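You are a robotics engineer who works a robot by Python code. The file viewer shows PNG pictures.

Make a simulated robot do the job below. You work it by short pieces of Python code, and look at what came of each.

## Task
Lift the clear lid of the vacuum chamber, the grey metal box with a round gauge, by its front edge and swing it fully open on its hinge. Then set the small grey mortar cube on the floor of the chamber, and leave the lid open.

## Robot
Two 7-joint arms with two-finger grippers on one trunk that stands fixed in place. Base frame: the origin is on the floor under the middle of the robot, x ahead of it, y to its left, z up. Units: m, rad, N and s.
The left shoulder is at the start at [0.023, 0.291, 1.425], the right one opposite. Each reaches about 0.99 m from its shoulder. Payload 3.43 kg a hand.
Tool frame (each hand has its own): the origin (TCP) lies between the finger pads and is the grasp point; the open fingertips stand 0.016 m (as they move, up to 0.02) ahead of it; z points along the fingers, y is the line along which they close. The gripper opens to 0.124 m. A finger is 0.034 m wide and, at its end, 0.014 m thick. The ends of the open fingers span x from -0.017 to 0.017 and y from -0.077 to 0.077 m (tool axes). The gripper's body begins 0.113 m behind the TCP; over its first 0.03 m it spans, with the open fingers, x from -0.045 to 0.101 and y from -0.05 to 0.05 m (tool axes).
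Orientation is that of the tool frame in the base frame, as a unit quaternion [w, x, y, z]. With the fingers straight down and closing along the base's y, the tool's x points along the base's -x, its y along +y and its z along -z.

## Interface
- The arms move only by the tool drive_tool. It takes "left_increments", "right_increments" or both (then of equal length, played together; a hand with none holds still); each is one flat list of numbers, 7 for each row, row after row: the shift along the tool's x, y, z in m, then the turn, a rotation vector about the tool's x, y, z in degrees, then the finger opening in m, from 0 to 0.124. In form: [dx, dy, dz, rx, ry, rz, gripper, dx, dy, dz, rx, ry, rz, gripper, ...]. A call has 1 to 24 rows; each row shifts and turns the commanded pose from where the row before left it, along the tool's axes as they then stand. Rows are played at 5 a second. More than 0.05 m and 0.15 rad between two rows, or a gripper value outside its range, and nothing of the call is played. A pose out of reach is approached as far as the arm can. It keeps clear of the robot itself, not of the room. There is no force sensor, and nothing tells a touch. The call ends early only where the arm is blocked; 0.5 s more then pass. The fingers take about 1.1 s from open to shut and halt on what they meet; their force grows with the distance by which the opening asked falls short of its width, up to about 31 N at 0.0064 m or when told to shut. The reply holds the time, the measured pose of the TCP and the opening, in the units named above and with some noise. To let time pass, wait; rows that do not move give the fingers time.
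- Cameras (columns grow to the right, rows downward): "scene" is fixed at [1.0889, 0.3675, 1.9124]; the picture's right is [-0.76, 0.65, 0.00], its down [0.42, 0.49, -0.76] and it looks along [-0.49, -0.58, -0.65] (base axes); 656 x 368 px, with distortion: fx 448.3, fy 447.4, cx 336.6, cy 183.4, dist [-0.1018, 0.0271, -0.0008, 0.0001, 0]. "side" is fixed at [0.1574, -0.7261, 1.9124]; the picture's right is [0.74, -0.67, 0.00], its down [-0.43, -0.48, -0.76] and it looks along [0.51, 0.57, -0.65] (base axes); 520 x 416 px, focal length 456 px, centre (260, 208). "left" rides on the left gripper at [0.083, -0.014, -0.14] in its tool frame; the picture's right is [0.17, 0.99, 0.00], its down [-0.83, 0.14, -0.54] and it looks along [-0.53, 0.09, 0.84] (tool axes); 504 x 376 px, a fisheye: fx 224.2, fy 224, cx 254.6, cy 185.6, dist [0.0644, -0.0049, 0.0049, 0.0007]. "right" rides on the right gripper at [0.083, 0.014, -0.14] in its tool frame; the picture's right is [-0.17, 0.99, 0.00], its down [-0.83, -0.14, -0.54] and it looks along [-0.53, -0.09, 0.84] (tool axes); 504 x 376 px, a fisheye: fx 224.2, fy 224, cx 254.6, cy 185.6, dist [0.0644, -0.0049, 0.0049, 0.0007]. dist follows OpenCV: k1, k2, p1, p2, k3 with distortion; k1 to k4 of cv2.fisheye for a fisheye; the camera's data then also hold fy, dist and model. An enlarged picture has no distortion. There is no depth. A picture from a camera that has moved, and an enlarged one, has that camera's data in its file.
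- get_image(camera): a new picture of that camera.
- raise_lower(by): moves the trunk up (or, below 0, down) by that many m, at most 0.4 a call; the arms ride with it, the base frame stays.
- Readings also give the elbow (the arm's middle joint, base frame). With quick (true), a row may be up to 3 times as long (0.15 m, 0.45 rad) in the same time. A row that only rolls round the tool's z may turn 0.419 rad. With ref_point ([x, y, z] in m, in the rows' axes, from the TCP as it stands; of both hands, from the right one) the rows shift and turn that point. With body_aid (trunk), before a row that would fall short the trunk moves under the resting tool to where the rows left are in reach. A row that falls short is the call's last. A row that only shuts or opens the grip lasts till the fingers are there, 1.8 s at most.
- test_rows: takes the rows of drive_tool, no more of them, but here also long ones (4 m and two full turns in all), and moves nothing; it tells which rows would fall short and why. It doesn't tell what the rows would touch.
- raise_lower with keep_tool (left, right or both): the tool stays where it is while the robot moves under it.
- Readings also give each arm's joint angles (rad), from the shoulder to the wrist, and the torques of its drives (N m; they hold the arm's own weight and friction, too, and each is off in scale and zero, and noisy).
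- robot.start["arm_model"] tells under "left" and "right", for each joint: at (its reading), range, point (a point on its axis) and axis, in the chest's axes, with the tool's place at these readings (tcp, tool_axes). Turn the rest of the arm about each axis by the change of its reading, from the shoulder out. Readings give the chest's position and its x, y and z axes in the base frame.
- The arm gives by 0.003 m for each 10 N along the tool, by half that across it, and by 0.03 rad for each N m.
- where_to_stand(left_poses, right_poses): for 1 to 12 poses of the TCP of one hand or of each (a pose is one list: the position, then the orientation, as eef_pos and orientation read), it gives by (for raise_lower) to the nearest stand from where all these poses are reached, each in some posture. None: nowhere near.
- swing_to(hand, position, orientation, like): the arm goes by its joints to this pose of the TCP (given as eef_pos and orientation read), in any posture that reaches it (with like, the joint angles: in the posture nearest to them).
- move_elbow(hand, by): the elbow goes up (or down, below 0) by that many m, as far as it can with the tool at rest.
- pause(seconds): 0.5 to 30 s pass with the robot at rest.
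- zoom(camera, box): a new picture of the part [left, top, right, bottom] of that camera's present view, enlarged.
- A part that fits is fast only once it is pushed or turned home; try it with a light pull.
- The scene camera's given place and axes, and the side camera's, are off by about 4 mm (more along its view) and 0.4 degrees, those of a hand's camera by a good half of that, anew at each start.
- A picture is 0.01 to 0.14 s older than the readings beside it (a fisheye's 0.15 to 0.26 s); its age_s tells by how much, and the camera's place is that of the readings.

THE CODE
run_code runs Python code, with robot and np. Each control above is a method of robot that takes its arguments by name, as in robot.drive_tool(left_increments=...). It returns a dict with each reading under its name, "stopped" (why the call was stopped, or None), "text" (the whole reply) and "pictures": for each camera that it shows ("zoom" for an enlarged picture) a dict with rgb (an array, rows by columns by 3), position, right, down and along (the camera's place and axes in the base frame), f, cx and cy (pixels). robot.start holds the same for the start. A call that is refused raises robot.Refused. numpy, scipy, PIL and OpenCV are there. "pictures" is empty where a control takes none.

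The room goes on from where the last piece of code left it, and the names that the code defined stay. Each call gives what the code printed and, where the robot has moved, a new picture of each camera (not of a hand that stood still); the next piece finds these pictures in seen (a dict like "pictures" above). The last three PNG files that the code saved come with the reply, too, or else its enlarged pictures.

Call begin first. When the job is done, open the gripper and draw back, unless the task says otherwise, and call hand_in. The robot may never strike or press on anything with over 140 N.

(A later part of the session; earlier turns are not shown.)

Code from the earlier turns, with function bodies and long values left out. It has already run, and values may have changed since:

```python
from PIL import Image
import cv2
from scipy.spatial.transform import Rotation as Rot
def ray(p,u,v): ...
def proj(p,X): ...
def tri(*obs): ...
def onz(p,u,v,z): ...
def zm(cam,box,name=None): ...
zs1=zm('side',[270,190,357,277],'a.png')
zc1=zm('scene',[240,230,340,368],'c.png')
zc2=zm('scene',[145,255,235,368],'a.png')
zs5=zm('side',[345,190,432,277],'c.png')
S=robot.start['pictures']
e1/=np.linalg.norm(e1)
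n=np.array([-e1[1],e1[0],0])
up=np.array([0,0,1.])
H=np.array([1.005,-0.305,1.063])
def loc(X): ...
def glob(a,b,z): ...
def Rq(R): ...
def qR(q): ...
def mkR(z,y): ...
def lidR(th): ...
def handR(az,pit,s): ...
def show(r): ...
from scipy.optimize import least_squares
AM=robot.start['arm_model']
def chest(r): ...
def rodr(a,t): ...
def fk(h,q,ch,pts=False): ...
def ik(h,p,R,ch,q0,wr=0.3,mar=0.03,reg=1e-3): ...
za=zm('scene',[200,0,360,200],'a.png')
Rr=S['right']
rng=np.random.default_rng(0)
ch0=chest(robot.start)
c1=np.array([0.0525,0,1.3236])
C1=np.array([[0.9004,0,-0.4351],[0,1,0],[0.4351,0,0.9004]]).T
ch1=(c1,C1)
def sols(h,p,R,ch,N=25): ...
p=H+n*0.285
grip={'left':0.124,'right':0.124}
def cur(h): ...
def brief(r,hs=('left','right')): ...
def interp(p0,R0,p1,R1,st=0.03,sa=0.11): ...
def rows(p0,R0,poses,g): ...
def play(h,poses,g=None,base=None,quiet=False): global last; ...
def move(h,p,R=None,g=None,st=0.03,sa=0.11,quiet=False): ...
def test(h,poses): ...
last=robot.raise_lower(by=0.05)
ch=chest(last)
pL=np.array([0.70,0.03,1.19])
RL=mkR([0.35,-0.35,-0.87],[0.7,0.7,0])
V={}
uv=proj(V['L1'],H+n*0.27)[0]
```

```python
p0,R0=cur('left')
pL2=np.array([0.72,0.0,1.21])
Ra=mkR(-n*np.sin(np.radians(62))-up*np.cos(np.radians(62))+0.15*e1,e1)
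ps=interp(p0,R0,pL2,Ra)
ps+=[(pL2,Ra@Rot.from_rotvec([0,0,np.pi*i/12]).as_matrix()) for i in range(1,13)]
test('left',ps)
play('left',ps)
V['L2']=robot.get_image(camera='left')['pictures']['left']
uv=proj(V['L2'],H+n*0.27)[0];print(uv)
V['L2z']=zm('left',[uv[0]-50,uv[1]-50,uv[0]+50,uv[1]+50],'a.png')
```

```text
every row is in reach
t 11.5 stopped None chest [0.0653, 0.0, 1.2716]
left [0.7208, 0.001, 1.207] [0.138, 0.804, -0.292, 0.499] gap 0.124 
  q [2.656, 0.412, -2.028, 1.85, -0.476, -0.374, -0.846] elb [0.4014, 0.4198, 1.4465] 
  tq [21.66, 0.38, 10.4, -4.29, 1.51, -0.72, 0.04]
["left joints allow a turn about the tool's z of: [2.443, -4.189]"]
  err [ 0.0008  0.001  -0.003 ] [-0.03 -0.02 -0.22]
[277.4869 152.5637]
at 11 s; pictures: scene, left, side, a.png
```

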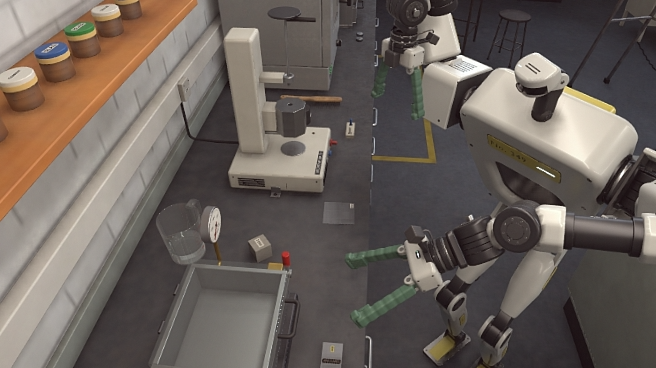

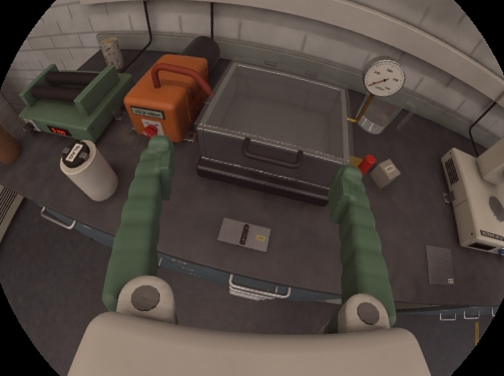

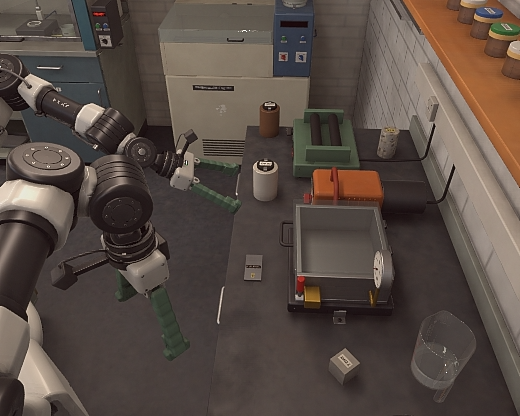

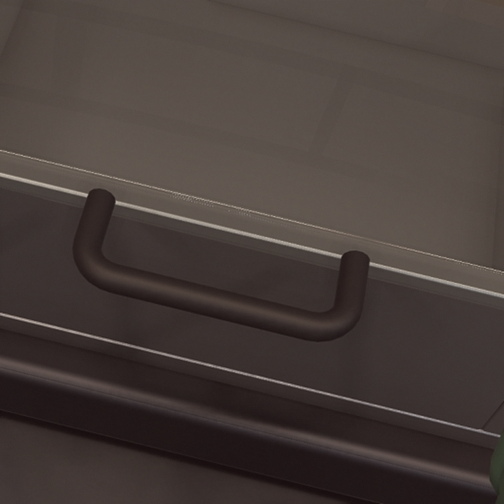

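```python
uv=proj(V['L2'],H)[0]
V['L2h']=zm('left',[uv[0]-65,uv[1]-50,uv[0]+65,uv[1]+80],'a.png')
p0,R0=cur('left')
pL3=np.array([0.86,-0.13,1.16])
zz=np.array([0.80,-0.45,-0.36])
R3=mkR(zz,-e1)
print(R3)
test('left',[(pL3,R3)])
move('left',pL3,R3)
V['L3']=robot.get_image(camera='left')['pictures']['left']
uv=proj(V['L3'],H+n*0.27)[0];print(uv)
V['L3z']=zm('left',[uv[0]-70,uv[1]-70,uv[0]+70,uv[1]+70],'b.png')
uv=proj(V['L3'],H)[0]
V['L3h']=zm('left',[uv[0]-85,uv[1]-60,uv[0]+85,uv[1]+110],'c.png')
```

```text
[[ 0.2673 -0.5198  0.8114]
 [-0.2658 -0.8491 -0.4564]
 [ 0.9262 -0.0937 -0.3651]]
every row is in reach
t 13.5 stopped None chest [0.0648, 0.0012, 1.2738]
left [0.86, -0.1298, 1.1594] [0.117, 0.788, -0.25, 0.55] gap 0.124 
  q [2.372, -0.04, -2.039, 1.129, -0.353, -0.354, -0.956] elb [0.4535, 0.2477, 1.3591] 
  tq [26.43, 2.57, 8.45, -4.13, 1.81, -0.79, -0.04]
["left joints allow a turn about the tool's z of: [0.0, -6.109]"]
  err [ 0.      0.0002 -0.0006] [-0.08  0.2  -0.19]
[257.1661 275.6953]
at 14 s; pictures: scene, left, side, a.png, b.png, c.png
```

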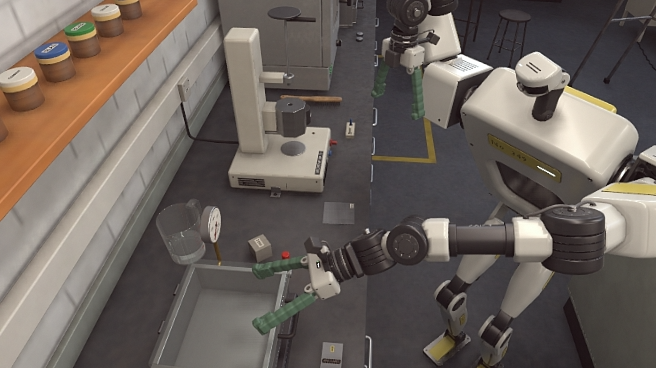

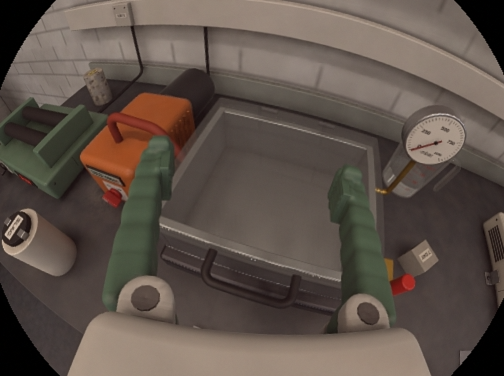

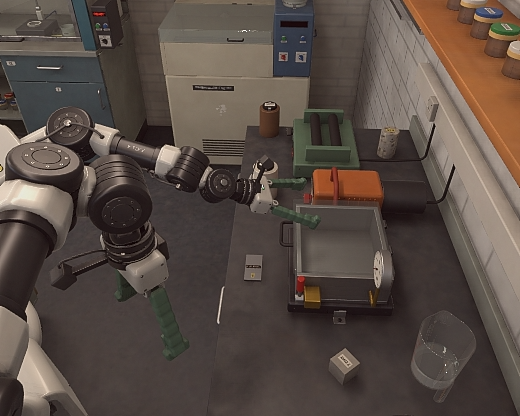

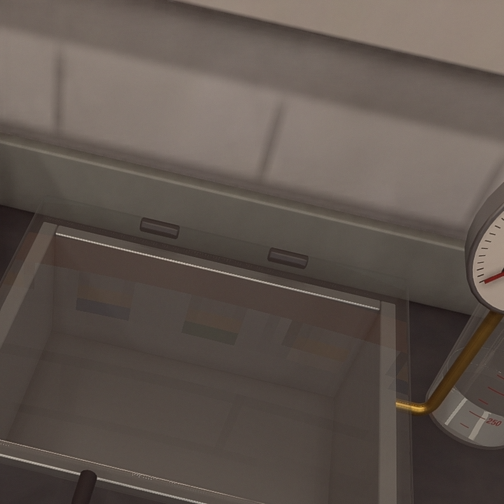

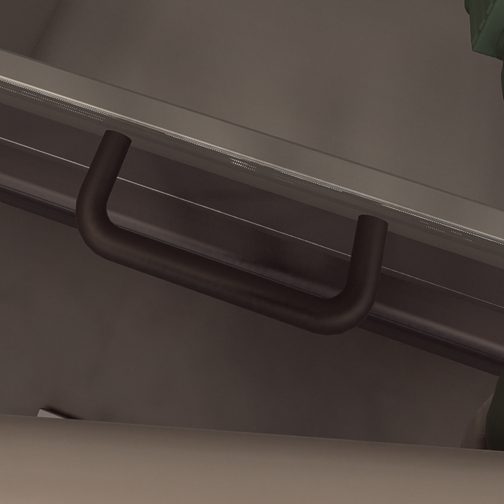

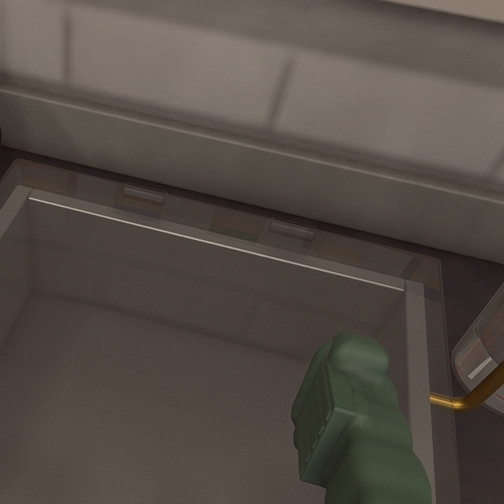

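```python
def T(nm,*o):
    X,e=tri(*o);print(nm,X,loc(X),e);return X
rn=T('root near',(V['L1z'],196,316),(V['L2z'],356,259),(V['L3z'],374,219))
rf=T('root far',(V['L1z'],349,338),(V['L2z'],102,197),(V['L3z'],118,136))
cn=T('corner near',(V['L1z'],195,284),(V['L2z'],345,331),(V['L3z'],361,327))
cf=T('corner far',(V['L1z'],357,309),(V['L2z'],82,268),(V['L3z'],84,235))
hn=T('hinge near',(V['L1z'],195,468),(V['L2h'],288,258),(V['L3h'],293,233))
hf=T('hinge far',(V['L1z'],305,482),(V['L2h'],160,228),(V['L3h'],143,196))
hn=T('hinge near all',(V['L1z'],195,468),(V['L2h'],288,258),(V['L3h'],293,233),(zc2,288,113),(zs5,274,287))
hf=T('hinge far all',(V['L1z'],305,482),(V['L2h'],160,228),(V['L3h'],143,196),(zc2,235,236),(zs5,244,163))
T('rim back near',(V['L1z'],108,436),(V['L2h'],379,308),(V['L3h'],404,289))
T('rim back far',(V['L1z'],390,473),(V['L2h'],57,234),(V['L3h'],30,197))
T('rim back near all',(V['L1z'],108,436),(V['L2h'],379,308),(V['L3h'],404,289),(zc2,347,42))
T('rim back far all',(V['L1z'],390,473),(V['L2h'],57,234),(V['L3h'],30,197),(zc2,220,358),(zs5,192,94))
T('root near all',(V['L1z'],196,316),(V['L2z'],356,259),(V['L3z'],374,219),(zs1,164,263),(zc1,316,187))
T('root far all',(V['L1z'],349,338),(V['L2z'],102,197),(V['L3z'],118,136),(zs1,163,155),(zc1,297,283))
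T('floor back far',(V['L3h'],34,291),(V['L2h'],49,335),(zs5,169,198))
print('bar dia',np.linalg.norm(V['L3z']['position']-cn)*30/V['L3z']['f'])
```

```text
root near [ 0.7945 -0.1502  1.0632] [-0.0387  0.2584  1.0632] [0.0003, 0.0009, 0.0011]
root far [ 0.8587 -0.0865  1.0637] [0.0518 0.2578 1.0637] [0.0014, 0.0022, 0.001]
corner near [ 0.7717 -0.1278  1.0638] [-0.0388  0.2904  1.0638] [0.0009, 0.0018, 0.0023]
corner far [ 0.8342 -0.0642  1.0652] [0.0503 0.2909 1.0652] [0.0013, 0.0028, 0.0017]
hinge near [ 0.9672 -0.3316  1.0662] [-0.0455  0.008   1.0662] [0.0005, 0.0003, 0.0003]
hinge far [ 1.0405 -0.2629  1.0658] [0.0548 0.0045 1.0658] [0.0009, 0.0018, 0.001]
hinge near all [ 0.9714 -0.3384  1.0623] [-0.0474  0.0002  1.0623] [0.002, 0.001, 0.0013, 0.005, 0.0042]
hinge far all [ 1.0425 -0.2665  1.0635] [0.0538 0.0005 1.0635] [0.0019, 0.0014, 0.0026, 0.0052, 0.0054]
rim back near [ 0.9064 -0.3823  1.0486] [-0.1243  0.0154  1.0486] [0.001, 0.0021, 0.0012]
rim back far [ 1.0885 -0.2012  1.0506] [0.1325 0.014  1.0506] [0.0012, 0.0021, 0.0012]
rim back near all [ 0.9078 -0.3862  1.0472] [-0.1261  0.0117  1.0472] [0.0007, 0.0032, 0.0004, 0.0032]
rim back far all [ 1.0845 -0.2005  1.0515] [0.1302 0.0173 1.0515] [0.0017, 0.003, 0.0022, 0.0039, 0.0067]
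root near all [ 0.7948 -0.1534  1.0614] [-0.0407  0.2559  1.0614] [0.0018, 0.0025, 0.002, 0.003, 0.0057]
root far all [ 0.8587 -0.0891  1.0621] [0.0499 0.2559 1.0621] [0.0018, 0.0034, 0.003, 0.0047, 0.0057]
floor back far [ 1.087  -0.1975  0.9596] [0.1341 0.0177 0.9596] [0.0016, 0.0045, 0.0053]
bar dia 0.01070514487938056
at 14 s; pictures: none, as the robot has not moved
```

```python
grip['left']=0.010
last=robot.drive_tool(left_increments=[0,0,0,0,0,0,0.010]);brief(last,('left',))
p,R=cur('left')
sc=robot.get_image(camera='scene')['pictures']['scene']
uv=proj(sc,p-0.05*R[:,2])[0]
zf=zm('scene',[uv[0]-55,uv[1]-31,uv[0]+55,uv[1]+31])
im=zf['rgb'].copy()
for z in np.arange(-0.12,0.021,0.02):
    for y in np.arange(-0.06,0.061,0.02):
        u,v=proj(zf,p+R@np.array([0.0,y,z]))[0];cv2.circle(im,(int(round(u)),int(round(v))),2,(255,0,0) if abs(z)<1e-6 and abs(y)<1e-6 else (255,255,0),-1)
Image.fromarray(im).resize((1312,746),Image.LANCZOS).save('a.png')
```

```text
t 14.9 stopped None chest [0.065, 0.0007, 1.2737]
left [0.8598, -0.1312, 1.1588] [0.116, 0.789, -0.25, 0.549] gap 0.0098 
  q [2.372, -0.04, -2.039, 1.129, -0.353, -0.354, -0.956] elb [0.4535, 0.2477, 1.3591] 
  tq [27.17, 2.56, 8.57, -4.51, 1.61, -0.63, 0.04]
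["left joints allow a turn about the tool's z of: [0.0, -6.109]"]
at 15 s; pictures: scene, left, side, a.png
```

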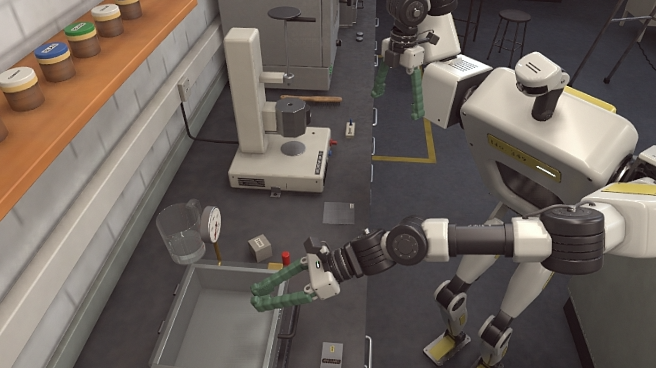

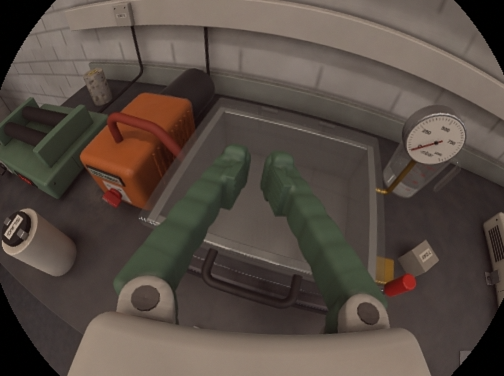

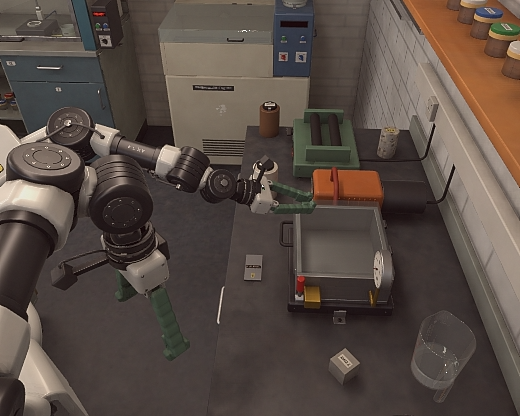

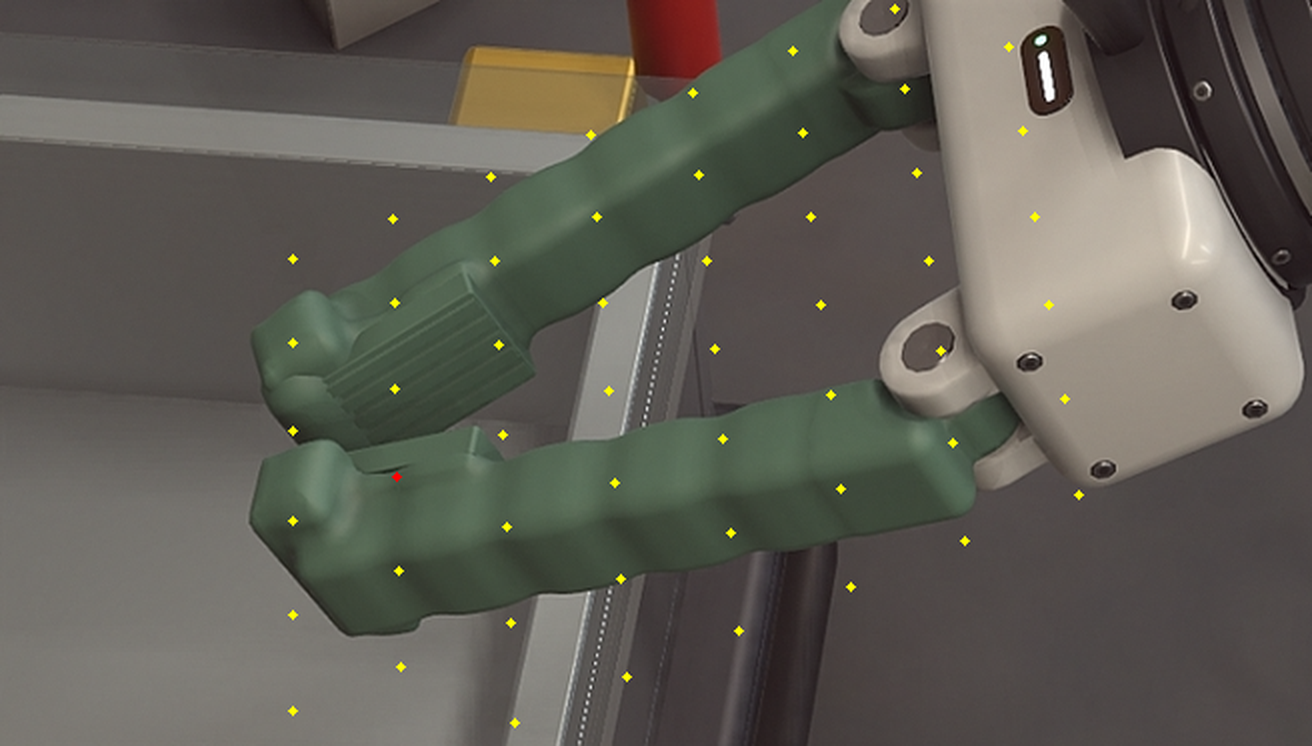

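```python
pL4=np.array([0.74,0.17,1.25]);R4=mkR([0.62,-0.70,-0.30],-e1)
move('left',pL4,R4,g=0.124)
ch=chest(last)
HA=glob(0.005,0.002,1.063);RAD=0.287
def lidpose(th,az,pit,da=0.0,back=0.005,rad=None):
    R=handR(az,pit,-1)
    return HA+da*e1+lidR(th)@(n*(rad or RAD))-back*R[:,2],R
for az in (30,40,50):
  for pit in (0,15,25,35):
    q=np.array([1.9,0.2,-1.7,0.8,0,-0.3,0]);best=None
    for th in range(80,116,2):
        p,R=lidpose(th,az,pit,da=-0.005)
        q2,e,er=ik('right',p,R,ch,q)
        if e>0.0005: break
        q=q2;best=th
    print(az,pit,best,q.round(2))
```

```text
t 17.9 stopped None chest [0.0667, -0.0013, 1.2717]
left [0.7381, 0.1704, 1.2487] [0.249, 0.738, -0.325, 0.536] gap 0.124 
  q [2.604, 0.902, -2.061, 1.81, -0.15, 0.08, -1.279] elb [0.3196, 0.5757, 1.3768] 
  tq [20.53, -6.25, 12.12, -3.4, 2.08, -0.28, 0.05]
["left joints allow a turn about the tool's z of: [1.745, -4.538]"]
  err [-0.0019  0.0004 -0.0013] [-0.22 -0.15 -0.2 ]
30 0 106 [ 2.19  0.19 -1.49  0.39 -0.1  -0.46 -0.06]
30 15 102 [ 2.27  0.1  -1.15  0.21 -0.34 -0.5  -0.18]
30 25 98 [ 2.27  0.04 -0.51  0.17 -0.15 -0.73 -0.75]
30 35 90 [ 2.34  0.04 -0.53  0.15 -0.39 -0.86 -0.49]
40 0 108 [ 2.19  0.25 -1.52  0.36 -0.11 -0.21 -0.04]
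40 15 104 [ 2.28  0.16 -1.24  0.19 -0.4  -0.22 -0.11]
40 25 100 [ 2.27  0.12 -0.52  0.16 -0.36 -0.55 -0.66]
40 35 94 [ 2.31  0.1  -0.34  0.15 -0.41 -0.73 -0.66]
50 0 106 [ 2.2   0.33 -1.54  0.43 -0.12 -0.01 -0.01]
50 15 104 [ 2.31  0.21 -1.73  0.2  -0.33  0.17  0.33]
50 25 100 [ 2.38  0.18 -1.96  0.2  -0.41  0.3   0.66]
50 35 96 [ 2.43  0.15 -2.3   0.19 -0.35  0.52  1.1 ]
at 18 s; pictures: scene, left, side
```

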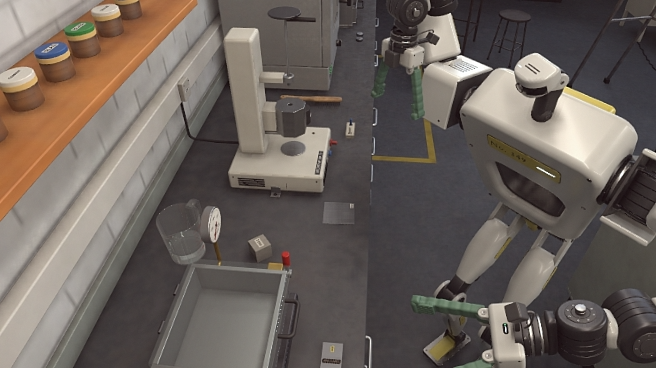

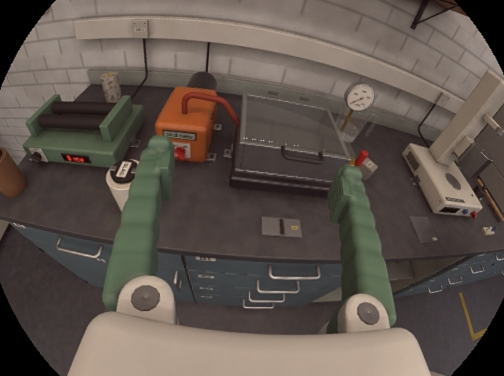

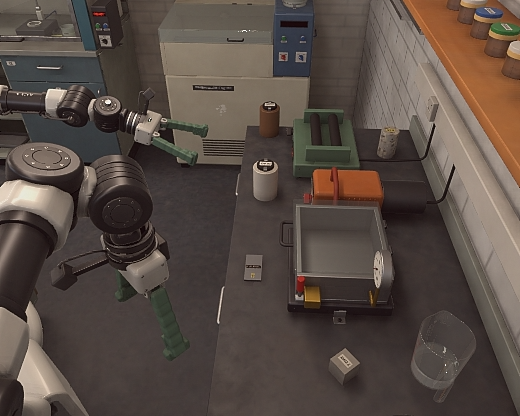

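```python
print('oven corner',loc(onz(za,422,170,0.93)),loc(onz(za,300,172,0.93)))
def seg(a,b,N=8): return np.linspace(np.array(a,float),np.array(b,float),N)
OB={'lever':seg([0.372,-0.708,1.45],[0.31,-0.646,1.443]),'disc':np.array([[0.372+0.05*np.cos(t),-0.708+0.05*np.sin(t),1.462] for t in np.linspace(0,6.28,12)]),
'drum':np.array([[0.372+0.06*np.cos(t),-0.708+0.06*np.sin(t),z] for t in np.linspace(0,6.28,12) for z in (1.05,1.16,1.25)]),
'col':np.array([glob(-0.69,0.07,z) for z in np.linspace(1,1.4,9)]),
'oven':np.array([glob(-1.17,0.27,z) for z in np.linspace(1,1.6,13)]),
'gauge':np.array([[0.821,-0.39,1.14]]),'lev':np.array([[0.716,-0.259,1.07]])}
def armpts(h,q,ch):
    p,R,Ps=fk(h,q,ch,True)
    return np.vstack([seg(Ps[1],Ps[3]),seg(Ps[3],Ps[5]),seg(Ps[5],Ps[6],3),seg(Ps[6],p),[p+R@np.array([0.1,0,-0.14])]]),p,R,Ps
def clear(h,q,ch):
    A,p,R,Ps=armpts(h,q,ch)
    d={k:np.linalg.norm(A[:,None]-v[None],axis=2).min() for k,v in OB.items()}
    k=min(d,key=d.get);return k,round(d[k],3),p.round(2),Ps[3].round(2),Ps[5].round(2),A[:,2].min().round(2)
q0=np.array(last['right_joint angles'])
pP=np.array([0.62,-0.15,1.17]);RP=handR(35,10,-1)
for q,el in sols('right',pP,RP,ch,20): print(q.round(2),el.round(2))
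qP,e,er=ik('right',pP,RP,ch,np.array([1.8,0.5,-1.9,1.9,0.3,-1.3,0.2]),reg=3e-3);print(qP,e,er)
for t in np.linspace(0,1,11): print(round(t,1),*clear('right',q0+(qP-q0)*t,ch))
```

```text
oven corner [-1.2718  0.2435  0.93  ] [-1.2381 -0.0559  0.93  ]
[ 1.37  0.32 -0.81  2.32 -0.93 -1.98  0.31] [ 0.38 -0.39  1.03]
[ 1.43  0.38 -0.91  2.32 -0.81 -1.97  0.3 ] [ 0.39 -0.41  1.05]
[ 1.43  0.38 -0.91  2.32 -0.8  -1.97  0.3 ] [ 0.39 -0.41  1.05]
[ 1.66  0.5  -1.23  2.33 -0.42 -1.95  0.25] [ 0.41 -0.45  1.13]
[ 1.72  0.52 -1.31  2.33 -0.35 -1.95  0.23] [ 0.41 -0.46  1.14]
[ 2.14  0.51 -1.87  2.33  0.24 -1.95  0.15] [ 0.43 -0.45  1.27]
[ 2.0967  0.5262 -1.8043  2.3277  0.172  -1.9482  0.1581] 2.8442346986545755e-05 5.955688089738142e-05
0.0 lever 0.308 [ 0.32 -0.29  1.33] [ 0.08 -0.48  1.6 ] [ 0.32 -0.3   1.58] 1.26
0.1 lever 0.24 [ 0.39 -0.36  1.33] [ 0.04 -0.55  1.54] [ 0.32 -0.39  1.56] 1.26
0.2 lever 0.164 [ 0.46 -0.41  1.32] [ 0.03 -0.61  1.48] [ 0.32 -0.47  1.51] 1.26
0.3 lever 0.11 [ 0.53 -0.44  1.3 ] [ 0.04 -0.65  1.4 ] [ 0.34 -0.51  1.45] 1.26
0.4 lever 0.119 [ 0.59 -0.44  1.29] [ 0.07 -0.67  1.33] [ 0.37 -0.52  1.38] 1.25
0.5 drum 0.118 [ 0.64 -0.42  1.27] [ 0.12 -0.68  1.26] [ 0.4  -0.48  1.32] 1.21
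0.6 drum 0.103 [ 0.67 -0.37  1.26] [ 0.19 -0.66  1.22] [ 0.43 -0.42  1.28] 1.18
0.7 drum 0.088 [ 0.69 -0.31  1.24] [ 0.26 -0.63  1.2 ] [ 0.45 -0.34  1.25] 1.17
0.8 drum 0.083 [ 0.69 -0.24  1.22] [ 0.33 -0.58  1.2 ] [ 0.44 -0.25  1.24] 1.16
0.9 drum 0.13 [ 0.66 -0.18  1.19] [ 0.39 -0.52  1.22] [ 0.42 -0.17  1.22] 1.17
1.0 lev 0.176 [ 0.62 -0.15  1.17] [ 0.43 -0.46  1.26] [ 0.38 -0.11  1.2 ] 1.17
at 18 s; pictures: none, as the robot has not moved
```

```python
OB['oven']=np.array([glob(-1.25,0.27,z) for z in np.linspace(1,1.6,13)])
OBall=np.vstack([OB[k] for k in ('lever','disc','drum','col','oven')])
pP=np.array([0.68,-0.13,1.19]);RP=handR(35,10,-1)
qP,e,er=ik('right',pP,RP,ch,np.array([2.2,0.35,-2.0,1.9,0.3,-1.6,0.2]),reg=3e-3);print(qP,e,er,clear('right',qP,ch))
rg=np.array(AM['right']['range'])
def pathcost(W,detail=False):
    Q=[q0]+list(W.reshape(-1,7))+[qP];c=[];pen=0
    for a,b in zip(Q[:-1],Q[1:]):
        for t in np.linspace(0,1,6)[1:]:
            q=a+(b-a)*t
            A,p,R,Ps=armpts('right',q,ch)
            d=np.linalg.norm(A[:,None]-OBall[None],axis=2).min()
            c+= [3*max(0,0.2-d),max(0,1.15-p[2]),max(0,0.38-p[0]),max(0,p[1]+0.05),max(0,p[0]-0.72),max(0,0.30-Ps[5][0]) ,max(0,1.1-A[:,2].min())]
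            if detail: print(q.round(2),*clear('right',q,ch))
        c+=list(0.01*(b-a))
    return np.array(c)
W0=np.array([q0+(qP-q0)*t for t in (0.25,0.5,0.75)])
W0[:,0]=[1.0,2.4,2.6]
s=least_squares(pathcost,W0.ravel(),bounds=(np.tile(rg[:,0]+0.05,3),np.tile(rg[:,1]-0.05,3)),max_nfev=40)
W=s.x.reshape(-1,7);pathcost(s.x,True);print(W)
```

```text
[ 2.1156  0.4737 -1.7945  2.1377  0.3986 -1.82   -0.077 ] 1.9744969794886126e-05 0.0001362893133608786 ('lev', np.float64(0.18), array([ 0.68, -0.13,  1.19]), array([ 0.44, -0.44,  1.26]), array([ 0.44, -0.09,  1.22]), np.float64(1.19))
[ 0.65  2.48  0.71  2.18 -1.13  1.1   2.66] lever 0.285 [ 0.36 -0.3   1.33] [ 0.07 -0.51  1.58] [ 0.32 -0.32  1.57] 1.26
[ 0.69  2.4   0.63  2.19 -0.97  0.97  2.54] lever 0.261 [ 0.39 -0.3   1.33] [ 0.06 -0.54  1.56] [ 0.33 -0.35  1.56] 1.26
[ 0.73  2.33  0.54  2.2  -0.8   0.84  2.42] lever 0.237 [ 0.42 -0.29  1.34] [ 0.05 -0.56  1.54] [ 0.33 -0.37  1.55] 1.26
[ 0.77  2.25  0.46  2.21 -0.64  0.71  2.3 ] lever 0.215 [ 0.45 -0.28  1.36] [ 0.05 -0.58  1.51] [ 0.33 -0.39  1.54] 1.26
[ 0.81  2.17  0.37  2.23 -0.48  0.58  2.19] lever 0.193 [ 0.48 -0.27  1.38] [ 0.05 -0.6   1.49] [ 0.34 -0.41  1.53] 1.26
[ 1.01  2.18  0.18  2.26 -0.36  0.54  2.13] lever 0.203 [ 0.46 -0.28  1.41] [ 0.01 -0.61  1.47] [ 0.31 -0.43  1.53] 1.26
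[ 1.22  2.18 -0.01  2.3  -0.25  0.49  2.07] lever 0.207 [ 0.45 -0.29  1.45] [-0.03 -0.61  1.45] [ 0.27 -0.45  1.53] 1.26
[ 1.43  2.19 -0.2   2.34 -0.14  0.45  2.02] lever 0.206 [ 0.42 -0.31  1.48] [-0.07 -0.61  1.42] [ 0.24 -0.47  1.52] 1.26
[ 1.63  2.2  -0.39  2.37 -0.02  0.41  1.96] lever 0.201 [ 0.39 -0.32  1.51] [-0.1  -0.61  1.38] [ 0.21 -0.48  1.51] 1.26
[ 1.84  2.21 -0.58  2.41  0.09  0.37  1.9 ] lever 0.194 [ 0.36 -0.33  1.54] [-0.12 -0.61  1.34] [ 0.18 -0.5   1.49] 1.26
[ 1.96  1.89 -0.59  2.39  0.05  0.04  1.67] lever 0.182 [ 0.38 -0.33  1.62] [-0.01 -0.66  1.3 ] [ 0.23 -0.48  1.5 ] 1.26
[ 2.08  1.57 -0.61  2.36  0.   -0.29  1.44] lever 0.157 [ 0.39 -0.33  1.68] [ 0.1  -0.68  1.29] [ 0.26 -0.45  1.51] 1.26
[ 2.19  1.25 -0.62  2.34 -0.04 -0.61  1.21] drum 0.115 [ 0.39 -0.3   1.74] [ 0.22 -0.65  1.3 ] [ 0.28 -0.39  1.53] 1.26
[ 2.31  0.93 -0.64  2.32 -0.09 -0.94  0.98] lever 0.117 [ 0.38 -0.26  1.77] [ 0.32 -0.59  1.34] [ 0.28 -0.31  1.56] 1.26
[ 2.43  0.61 -0.65  2.3  -0.13 -1.27  0.75] lever 0.172 [ 0.36 -0.19  1.79] [ 0.38 -0.5   1.39] [ 0.24 -0.23  1.58] 1.26
[ 2.37  0.59 -0.88  2.27 -0.02 -1.38  0.58] lever 0.198 [ 0.48 -0.15  1.71] [ 0.4  -0.48  1.37] [ 0.31 -0.18  1.54] 1.26
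[ 2.3   0.56 -1.11  2.24  0.08 -1.49  0.42] drum 0.207 [ 0.57 -0.11  1.6 ] [ 0.41 -0.47  1.35] [ 0.36 -0.14  1.48] 1.26
[ 2.24  0.53 -1.34  2.2   0.19 -1.6   0.25] drum 0.209 [ 0.64 -0.1   1.47] [ 0.43 -0.46  1.32] [ 0.4  -0.11  1.4 ] 1.26
[ 2.18  0.5  -1.57  2.17  0.29 -1.71  0.09] drum 0.212 [ 0.68 -0.1   1.33] [ 0.44 -0.45  1.29] [ 0.43 -0.1   1.32] 1.26
[ 2.12  0.47 -1.79  2.14  0.4  -1.82 -0.08] lev 0.18 [ 0.68 -0.13  1.19] [ 0.44 -0.44  1.26] [ 0.44 -0.09  1.22] 1.19
[[ 0.808   2.1705  0.3718  2.2267 -0.4774  0.5791  2.1882]
 [ 1.8401  2.2053 -0.5773  2.408   0.09    0.3655  1.9003]
 [ 2.4298  0.6136 -0.6507  2.3004 -0.1306 -1.2678  0.7501]]
at 18 s; pictures: none, as the robot has not moved
```

```python
qs=np.array(robot.start['right_joint angles'])
pP0=np.array([0.66,-0.13,1.30])
qP0,e,er=ik('right',pP0,RP,ch0,np.array([1.3,0.35,-1.3,1.9,0.3,-1.5,0.0]),reg=3e-3);print(qP0,e,er)
Ws=[qs,np.array([0.2,1.6,0.0,2.1,-0.6,0.4,1.8]),np.array([0.45,0.5,-0.35,1.95,-0.3,-0.6,0.7]),qP0]
for a,b in zip(Ws[:-1],Ws[1:]):
    for t in np.linspace(0,1,6)[1:]:
        q=a+(b-a)*t;print(q.round(2),*clear('right',q,ch0))
    print()
```

```text
[ 1.6939  0.4777 -1.745   1.9999  0.0777 -1.6798  0.2026] 3.039846396838428e-05 0.00023904666270380785
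[ 0.1   2.37  0.7   2.06 -1.24  0.96  2.51] lever 0.308 [ 0.36 -0.34  1.45] [ 0.08 -0.54  1.71] [ 0.34 -0.38  1.69] 1.43
[ 0.13  2.18  0.52  2.07 -1.08  0.82  2.33] lever 0.22 [ 0.4  -0.37  1.41] [ 0.07 -0.6   1.65] [ 0.35 -0.45  1.63] 1.41
[ 0.15  1.98  0.35  2.08 -0.92  0.68  2.16] lever 0.165 [ 0.43 -0.38  1.36] [ 0.06 -0.64  1.59] [ 0.36 -0.5   1.56] 1.36
[ 0.18  1.79  0.17  2.09 -0.76  0.54  1.98] lever 0.093 [ 0.46 -0.38  1.3 ] [ 0.06 -0.67  1.51] [ 0.37 -0.53  1.47] 1.3
[ 0.2  1.6  0.   2.1 -0.6  0.4  1.8] lever 0.091 [ 0.48 -0.36  1.25] [ 0.06 -0.68  1.44] [ 0.37 -0.53  1.39] 1.25

[ 0.25  1.38 -0.07  2.07 -0.54  0.2   1.58] lever 0.138 [ 0.53 -0.36  1.23] [ 0.06 -0.67  1.35] [ 0.37 -0.52  1.33] 1.2
[ 0.3   1.16 -0.14  2.04 -0.48  0.    1.36] drum 0.135 [ 0.57 -0.35  1.21] [ 0.07 -0.64  1.27] [ 0.39 -0.49  1.28] 1.15
[ 0.35  0.94 -0.21  2.01 -0.42 -0.2   1.14] lev 0.166 [ 0.61 -0.32  1.18] [ 0.09 -0.6   1.2 ] [ 0.4  -0.44  1.23] 1.11
[ 0.4   0.72 -0.28  1.98 -0.36 -0.4   0.92] lev 0.118 [ 0.63 -0.27  1.15] [ 0.11 -0.54  1.14] [ 0.42 -0.38  1.21] 1.09
[ 0.45  0.5  -0.35  1.95 -0.3  -0.6   0.7 ] lev 0.106 [ 0.65 -0.2   1.13] [ 0.14 -0.47  1.1 ] [ 0.43 -0.3   1.2 ] 1.07

[ 0.7   0.5  -0.63  1.96 -0.22 -0.82  0.6 ] lev 0.176 [ 0.66 -0.13  1.18] [ 0.21 -0.46  1.13] [ 0.45 -0.22  1.25] 1.12
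[ 0.95  0.49 -0.91  1.97 -0.15 -1.03  0.5 ] drum 0.218 [ 0.66 -0.08  1.21] [ 0.28 -0.45  1.18] [ 0.45 -0.16  1.29] 1.17
[ 1.2   0.49 -1.19  1.98 -0.07 -1.25  0.4 ] drum 0.208 [ 0.66 -0.06  1.24] [ 0.33 -0.44  1.24] [ 0.43 -0.11  1.32] 1.22
[ 1.45  0.48 -1.47  1.99  0.   -1.46  0.3 ] drum 0.217 [ 0.66 -0.08  1.26] [ 0.36 -0.44  1.31] [ 0.42 -0.09  1.33] 1.26
[ 1.69  0.48 -1.74  2.    0.08 -1.68  0.2 ] lever 0.223 [ 0.66 -0.13  1.3 ] [ 0.38 -0.44  1.39] [ 0.42 -0.09  1.33] 1.3
at 18 s; pictures: none, as the robot has not moved
```

```python
OBall=np.vstack([OB[k] for k in ('lever','disc','drum','col','oven','gauge','lev')])
def pathcost(W,detail=False):
    Q=[qs]+list(W.reshape(-1,7))+[qP0];c=[]
    for a,b in zip(Q[:-1],Q[1:]):
        for t in np.linspace(0,1,6)[1:]:
            q=a+(b-a)*t
            A,p,R,Ps=armpts('right',q,ch0)
            d=np.linalg.norm(A[:,None]-OBall[None],axis=2).min()
            c+= [3*max(0,0.21-d),max(0,1.18-p[2]),max(0,0.38-p[0]),max(0,p[1]+0.08),max(0,p[0]-0.68),max(0,0.29-Ps[5][0]) ,max(0,1.08-A[:,2].min()),0.2*max(0,p[2]-1.45)]
            if detail: print(q.round(2),*clear('right',q,ch0))
        c+=list(0.01*(b-a))
    return np.array(c)
W0=np.array([[0.15,2.0,0.2,2.35,-0.8,0.6,2.1],[0.2,1.4,-0.1,2.35,-0.6,0.2,1.6],[0.55,0.5,-0.35,2.15,-0.3,-0.6,0.7]])
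s=least_squares(pathcost,W0.ravel(),bounds=(np.tile(rg[:,0]+0.12,3),np.tile(rg[:,1]-0.12,3)),max_nfev=40)
W=s.x.reshape(-1,7);pathcost(s.x,True);print(W)
```

```text
[ 0.08  2.54  0.88  2.11 -1.2   0.92  2.57] lever 0.373 [ 0.36 -0.28  1.47] [ 0.08 -0.49  1.75] [ 0.32 -0.28  1.71] 1.43
[ 0.08  2.51  0.89  2.18 -1.    0.74  2.44] lever 0.358 [ 0.39 -0.24  1.46] [ 0.08 -0.5   1.75] [ 0.31 -0.26  1.69] 1.43
[ 0.08  2.49  0.9   2.25 -0.81  0.56  2.32] lever 0.362 [ 0.4  -0.19  1.47] [ 0.08 -0.5   1.74] [ 0.29 -0.25  1.68] 1.43
[ 0.08  2.47  0.91  2.32 -0.61  0.38  2.19] lever 0.375 [ 0.4  -0.13  1.48] [ 0.08 -0.51  1.74] [ 0.28 -0.24  1.66] 1.43
[ 0.07  2.45  0.92  2.39 -0.41  0.2   2.07] lever 0.37 [ 0.38 -0.07  1.5 ] [ 0.08 -0.52  1.73] [ 0.26 -0.22  1.65] 1.43
[ 0.11  2.04  0.63  2.39 -0.3   0.21  1.94] lever 0.26 [ 0.42 -0.17  1.51] [ 0.07 -0.62  1.61] [ 0.29 -0.35  1.6 ] 1.43
[ 0.14  1.64  0.33  2.39 -0.19  0.22  1.82] lever 0.158 [ 0.44 -0.22  1.47] [ 0.06 -0.67  1.46] [ 0.31 -0.43  1.5 ] 1.39
[ 0.17  1.24  0.04  2.39 -0.08  0.23  1.7 ] lever 0.189 [ 0.44 -0.23  1.42] [ 0.05 -0.66  1.3 ] [ 0.32 -0.43  1.37] 1.3
[ 0.2   0.84 -0.25  2.39  0.03  0.24  1.57] drum 0.254 [ 0.43 -0.18  1.4 ] [ 0.05 -0.57  1.16] [ 0.31 -0.35  1.27] 1.16
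[ 0.23  0.44 -0.55  2.39  0.15  0.25  1.45] drum 0.353 [ 0.4  -0.1   1.42] [ 0.06 -0.44  1.07] [ 0.29 -0.22  1.24] 1.07
[ 0.29  0.45 -0.5   2.33  0.16  0.03  1.32] drum 0.335 [ 0.47 -0.12  1.39] [ 0.08 -0.44  1.07] [ 0.32 -0.24  1.24] 1.07
[ 0.34  0.45 -0.46  2.27  0.18 -0.19  1.2 ] drum 0.317 [ 0.54 -0.15  1.36] [ 0.1  -0.45  1.08] [ 0.35 -0.25  1.25] 1.08
[ 0.4   0.46 -0.41  2.21  0.2  -0.41  1.07] lev 0.289 [ 0.6  -0.2   1.33] [ 0.12 -0.45  1.09] [ 0.38 -0.27  1.26] 1.09
[ 0.46  0.47 -0.37  2.15  0.22 -0.63  0.95] lev 0.24 [ 0.64 -0.26  1.3 ] [ 0.14 -0.46  1.1 ] [ 0.4  -0.29  1.27] 1.1
[ 0.51  0.48 -0.32  2.09  0.24 -0.85  0.82] gauge 0.21 [ 0.67 -0.32  1.27] [ 0.16 -0.46  1.1 ] [ 0.43 -0.32  1.29] 1.1
[ 0.75  0.48 -0.6   2.07  0.21 -1.01  0.7 ] lev 0.229 [ 0.68 -0.2   1.29] [ 0.23 -0.45  1.14] [ 0.44 -0.23  1.32] 1.14
[ 0.98  0.48 -0.89  2.05  0.18 -1.18  0.58] drum 0.219 [ 0.67 -0.12  1.29] [ 0.29 -0.45  1.19] [ 0.44 -0.16  1.35] 1.19
[ 1.22  0.48 -1.17  2.04  0.14 -1.35  0.45] drum 0.209 [ 0.66 -0.08  1.29] [ 0.33 -0.44  1.25] [ 0.42 -0.11  1.35] 1.25
[ 1.46  0.48 -1.46  2.02  0.11 -1.51  0.33] drum 0.22 [ 0.65 -0.08  1.29] [ 0.36 -0.44  1.32] [ 0.42 -0.09  1.35] 1.27
[ 1.69  0.48 -1.74  2.    0.08 -1.68  0.2 ] lever 0.223 [ 0.66 -0.13  1.3 ] [ 0.38 -0.44  1.39] [ 0.42 -0.09  1.33] 1.3
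[[ 0.0744  2.445   0.9197  2.3933 -0.4103  0.1984  2.0686]
 [ 0.2295  0.4387 -0.5485  2.3933  0.1457  0.2546  1.4462]
 [ 0.5119  0.4794 -0.3194  2.0886  0.242  -0.8455  0.824 ]]
at 18 s; pictures: none, as the robot has not moved
```

```python
last=robot.raise_lower(by=0.15);brief(last)
def swingq(h,q):
    global last
    p,R=fk(h,q,chest(last))
    last=robot.swing_to(hand=h,position=[float(x) for x in p],orientation=[float(x) for x in Rq(R)],like=[float(x) for x in q])
    brief(last,(h,));dq=np.abs(np.array(last[h+'_joint angles'])-q).max();print('  dq',dq.round(3))
    return dq
for q in (np.array([0.075,2.445,0.9,2.36,-0.5,0.4,2.1]),np.array([0.13,1.85,0.48,2.39,-0.25,0.35,1.88])):
    if swingq('right',q)>0.3: break
```

```text
t 20.3 stopped None chest [0.0053, 0.0004, 1.4294]
left [0.7413, 0.1712, 1.3993] [0.246, 0.739, -0.323, 0.538] gap 0.124 
  q [1.81, 0.831, -1.386, 1.566, -0.513, 0.106, -1.566] elb [0.3065, 0.5555, 1.4418] 
  tq [23.1, -0.83, 11.62, -0.15, 2.15, 0.05, -0.01]
right [0.3219, -0.2939, 1.4801] [0.0, -0.001, 1.0, 0.0] gap 0.1242 
  q [0.091, 2.564, 0.859, 2.047, -1.382, 1.105, 2.693] elb [0.0821, -0.4797, 1.7518] 
  tq [13.71, 7.1, 5.22, -8.22, 0.13, 0.04, 0.0]
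t 22.6 stopped None chest [0.0031, -0.0004, 1.4289]
right [0.3786, -0.1095, 1.4724] [0.354, -0.606, 0.71, 0.056] gap 0.1242 
  q [0.072, 2.452, 0.895, 2.354, -0.496, 0.4, 2.098] elb [0.0868, -0.5168, 1.7324] 
  tq [12.64, 6.11, 5.46, -9.12, 1.23, -0.89, -0.01]
  dq 0.007
t 25.2 stopped None chest [0.0035, -0.0003, 1.4291]
right [0.4078, -0.1924, 1.4835] [0.512, -0.465, 0.664, 0.284] gap 0.1242 
  q [0.129, 1.848, 0.48, 2.393, -0.255, 0.347, 1.878] elb [0.0588, -0.6579, 1.5433] 
  tq [14.32, 18.22, 9.78, -5.56, 2.89, -0.52, -0.05]
  dq 0.005
at 25 s; pictures: scene, right, left, side
```

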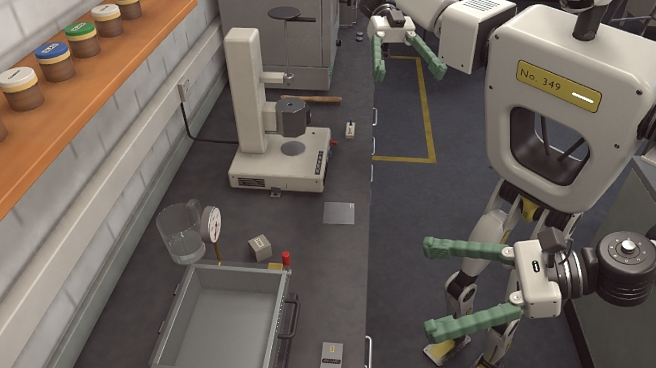

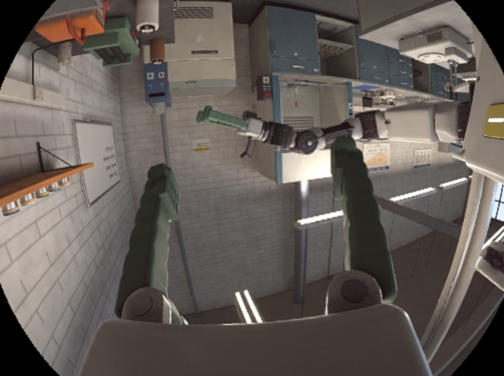

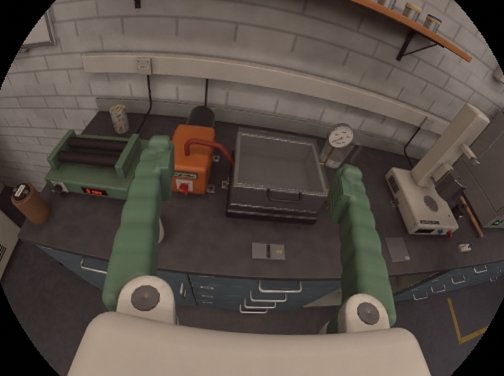

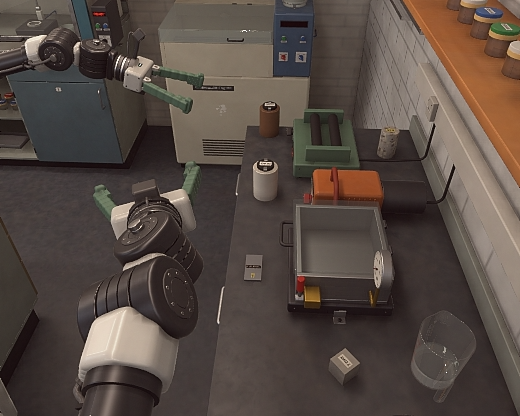

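```python
for q in (np.array([0.17,1.15,-0.03,2.39,-0.08,0.23,1.68]),np.array([0.3,0.48,-0.5,2.3,0.15,0.0,1.3]),np.array([0.85,0.47,-0.75,2.1,0.2,-1.0,0.65]),qP0):
    if swingq('right',q)>0.3: break
```

```text
Traceback (most recent call last):
  File "code24", line 3, in <module>
    if swingq('right',q)>0.3: break
       ~~~~~~^^^^^^^^^^^
  File "code23", line 6, in swingq
    last=robot.swing_to(hand=h,position=[float(x) for x in p],orientation=[float(x) for x in Rq(R)],like=[float(x) for x in q])
Refused: it found no way there; nothing moved
at 25 s; pictures: scene, side
```

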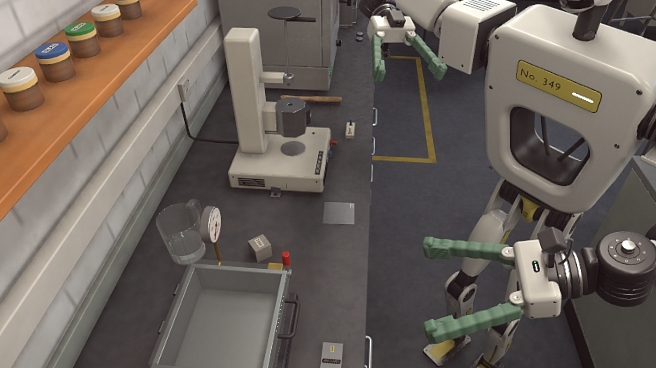

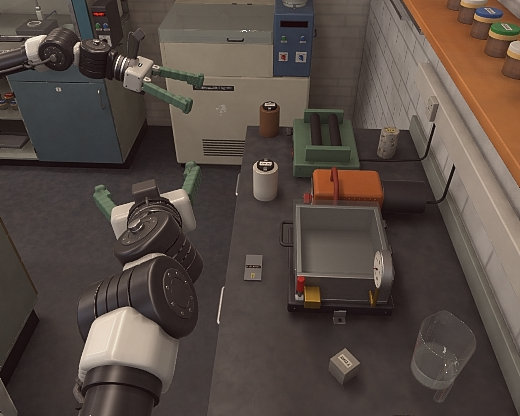

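```python
qn=np.array(last['right_joint angles'])
cands=[np.array([0.3,0.48,-0.5,2.3,0.15,0.0,1.3]),np.array([0.3,0.8,-0.25,2.3,0.0,0.2,1.5]),np.array([0.17,1.15,-0.03,2.3,-0.08,0.35,1.68])]
for q in cands:
    print(min(clear('right',qn+(q-qn)*t,ch0)[1] for t in np.linspace(0,1,11)))
    try:
        swingq('right',q);break
    except robot.Refused as e: print('refused',e)
```

```text
0.146
refused it found no way there; nothing moved
0.144
refused it found no way there; nothing moved
0.14
refused it found no way there; nothing moved
at 25 s; pictures: scene, side
```

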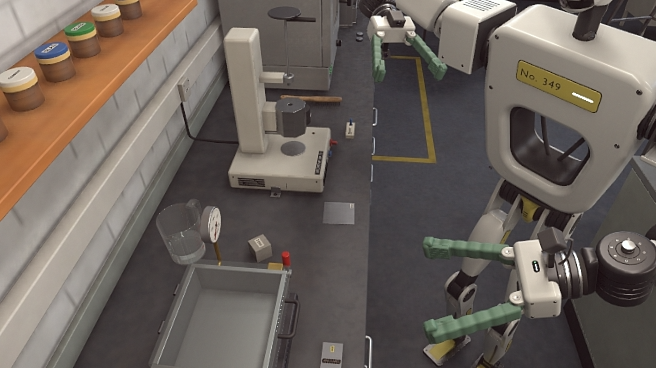

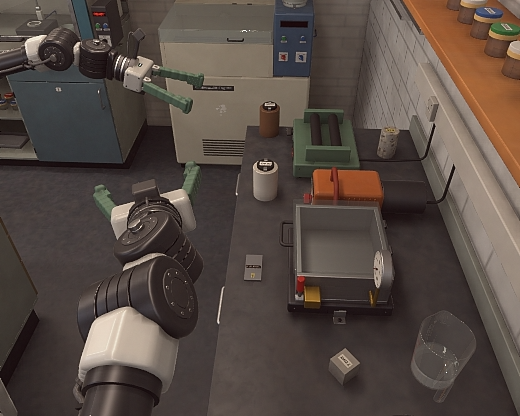

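```python
pv=np.array([0.62,0.16,1.45]);Rv=mkR([-0.05,-0.9,0.25],[-1,0,0])
print(Rv);test('left',[(pv,Rv)])
print(ik('left',pv,Rv,chest(last),np.array(last['left_joint angles'])))
move('left',pv,Rv)
lp=robot.get_image(camera='left')['pictures']['left']
uv=proj(lp,[0.2,-0.6,1.3])[0];print(uv)
zl=zm('left',[uv[0]-100,uv[1]-100,uv[0]+100,uv[1]+100],'a.png')
```

```text
[[ 0.     -0.9986 -0.0535]
 [ 0.2676  0.0515 -0.9621]
 [ 0.9635 -0.0143  0.2673]]
every row is in reach
(array([ 1.4381,  0.7639, -1.0798,  1.3363, -0.1686,  1.1039, -1.6993]), np.float64(3.3909618051499444e-06), np.float64(1.879429591439429e-05))
t 27.5 stopped None chest [0.0038, -0.0007, 1.4291]
left [0.6201, 0.16, 1.4526] [0.574, 0.412, -0.444, 0.551] gap 0.124 
  q [1.459, 0.773, -1.131, 1.34, -0.087, 1.105, -1.642] elb [0.3092, 0.5391, 1.3468] 
  tq [23.68, 3.0, 11.66, 2.02, 1.73, 0.2, 0.05]
["left joints allow a turn about the tool's z of: [2.269, -5.411]"]
  err [0.0001 0.     0.0026] [ 0.06 -0.12 -0.1 ]
[324.5526 175.7461]
at 27 s; pictures: scene, left, side, a.png
```

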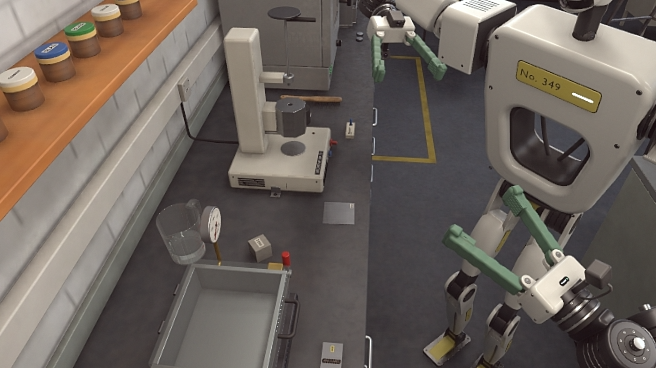

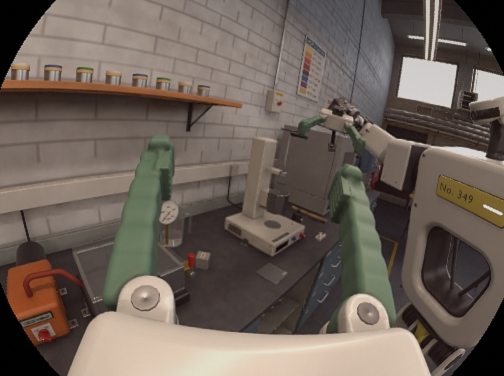

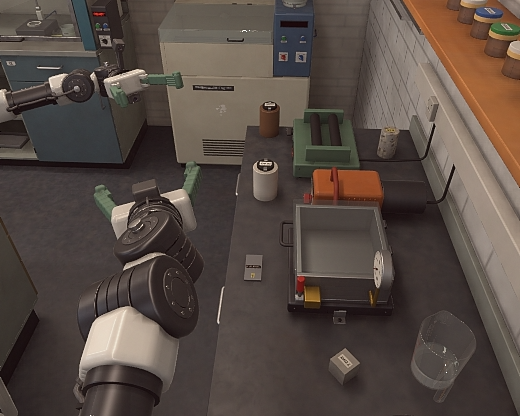

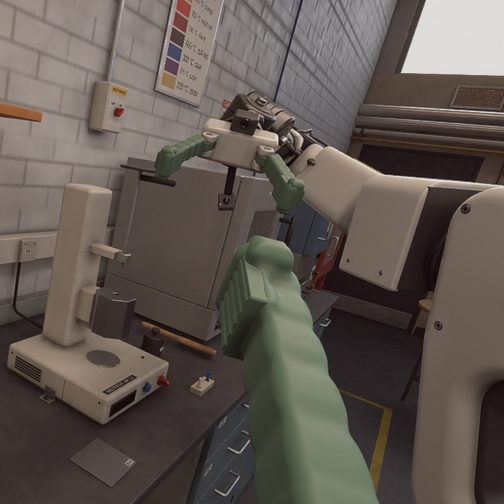

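```python
move('left',np.array([0.70,0.22,1.42]),R4,quiet=True)
qn=np.array(last['right_joint angles'])
Ws=[qn,np.array([0.1,1.8,0.85,2.35,-0.25,0.35,1.85]),np.array([0.1,1.1,0.4,2.35,-0.1,0.1,1.6]),np.array([0.25,0.6,-0.2,2.3,0.1,-0.3,1.3])]
for a,b in zip(Ws[:-1],Ws[1:]):
    for t in np.linspace(0,1,5)[1:]:
        q=a+(b-a)*t;print(q.round(2),*clear('right',q,ch0))
    print()
```

```text
err [-0.0029  0.0004 -0.0015] [-0.03  0.29 -0.18]
[ 0.12  1.84  0.57  2.38 -0.25  0.35  1.87] lever 0.212 [ 0.4  -0.19  1.52] [ 0.06 -0.66  1.54] [ 0.3  -0.4   1.58] 1.43
[ 0.12  1.82  0.66  2.37 -0.25  0.35  1.86] lever 0.22 [ 0.4  -0.18  1.55] [ 0.06 -0.66  1.54] [ 0.29 -0.4   1.61] 1.43
[ 0.11  1.81  0.76  2.36 -0.25  0.35  1.86] lever 0.229 [ 0.38 -0.18  1.59] [ 0.06 -0.66  1.54] [ 0.28 -0.4   1.63] 1.43
[ 0.1   1.8   0.85  2.35 -0.25  0.35  1.85] lever 0.237 [ 0.37 -0.18  1.62] [ 0.06 -0.66  1.53] [ 0.26 -0.4   1.65] 1.43

[ 0.1   1.62  0.74  2.35 -0.21  0.29  1.79] lever 0.193 [ 0.4  -0.23  1.62] [ 0.05 -0.67  1.46] [ 0.28 -0.44  1.6 ] 1.43
[ 0.1   1.45  0.62  2.35 -0.18  0.22  1.72] lever 0.156 [ 0.43 -0.27  1.6 ] [ 0.05 -0.68  1.39] [ 0.29 -0.47  1.55] 1.39
[ 0.1   1.28  0.51  2.35 -0.14  0.16  1.66] lever 0.138 [ 0.45 -0.31  1.57] [ 0.04 -0.66  1.33] [ 0.3  -0.48  1.48] 1.33
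[ 0.1   1.1   0.4   2.35 -0.1   0.1   1.6 ] lever 0.152 [ 0.47 -0.33  1.53] [ 0.04 -0.64  1.26] [ 0.31 -0.48  1.42] 1.26

[ 0.14  0.98  0.25  2.34 -0.05  0.    1.52] lever 0.186 [ 0.5  -0.34  1.48] [ 0.04 -0.61  1.21] [ 0.32 -0.47  1.37] 1.21
[ 0.18  0.85  0.1   2.33  0.   -0.1   1.45] drum 0.205 [ 0.53 -0.34  1.44] [ 0.05 -0.58  1.17] [ 0.33 -0.44  1.33] 1.17
[ 0.21  0.72 -0.05  2.31  0.05 -0.2   1.38] drum 0.235 [ 0.55 -0.31  1.39] [ 0.06 -0.54  1.14] [ 0.34 -0.39  1.29] 1.14
[ 0.25  0.6  -0.2   2.3   0.1  -0.3   1.3 ] drum 0.271 [ 0.56 -0.27  1.35] [ 0.07 -0.5   1.11] [ 0.34 -0.34  1.27] 1.11
at 30 s; pictures: scene, left, side
```

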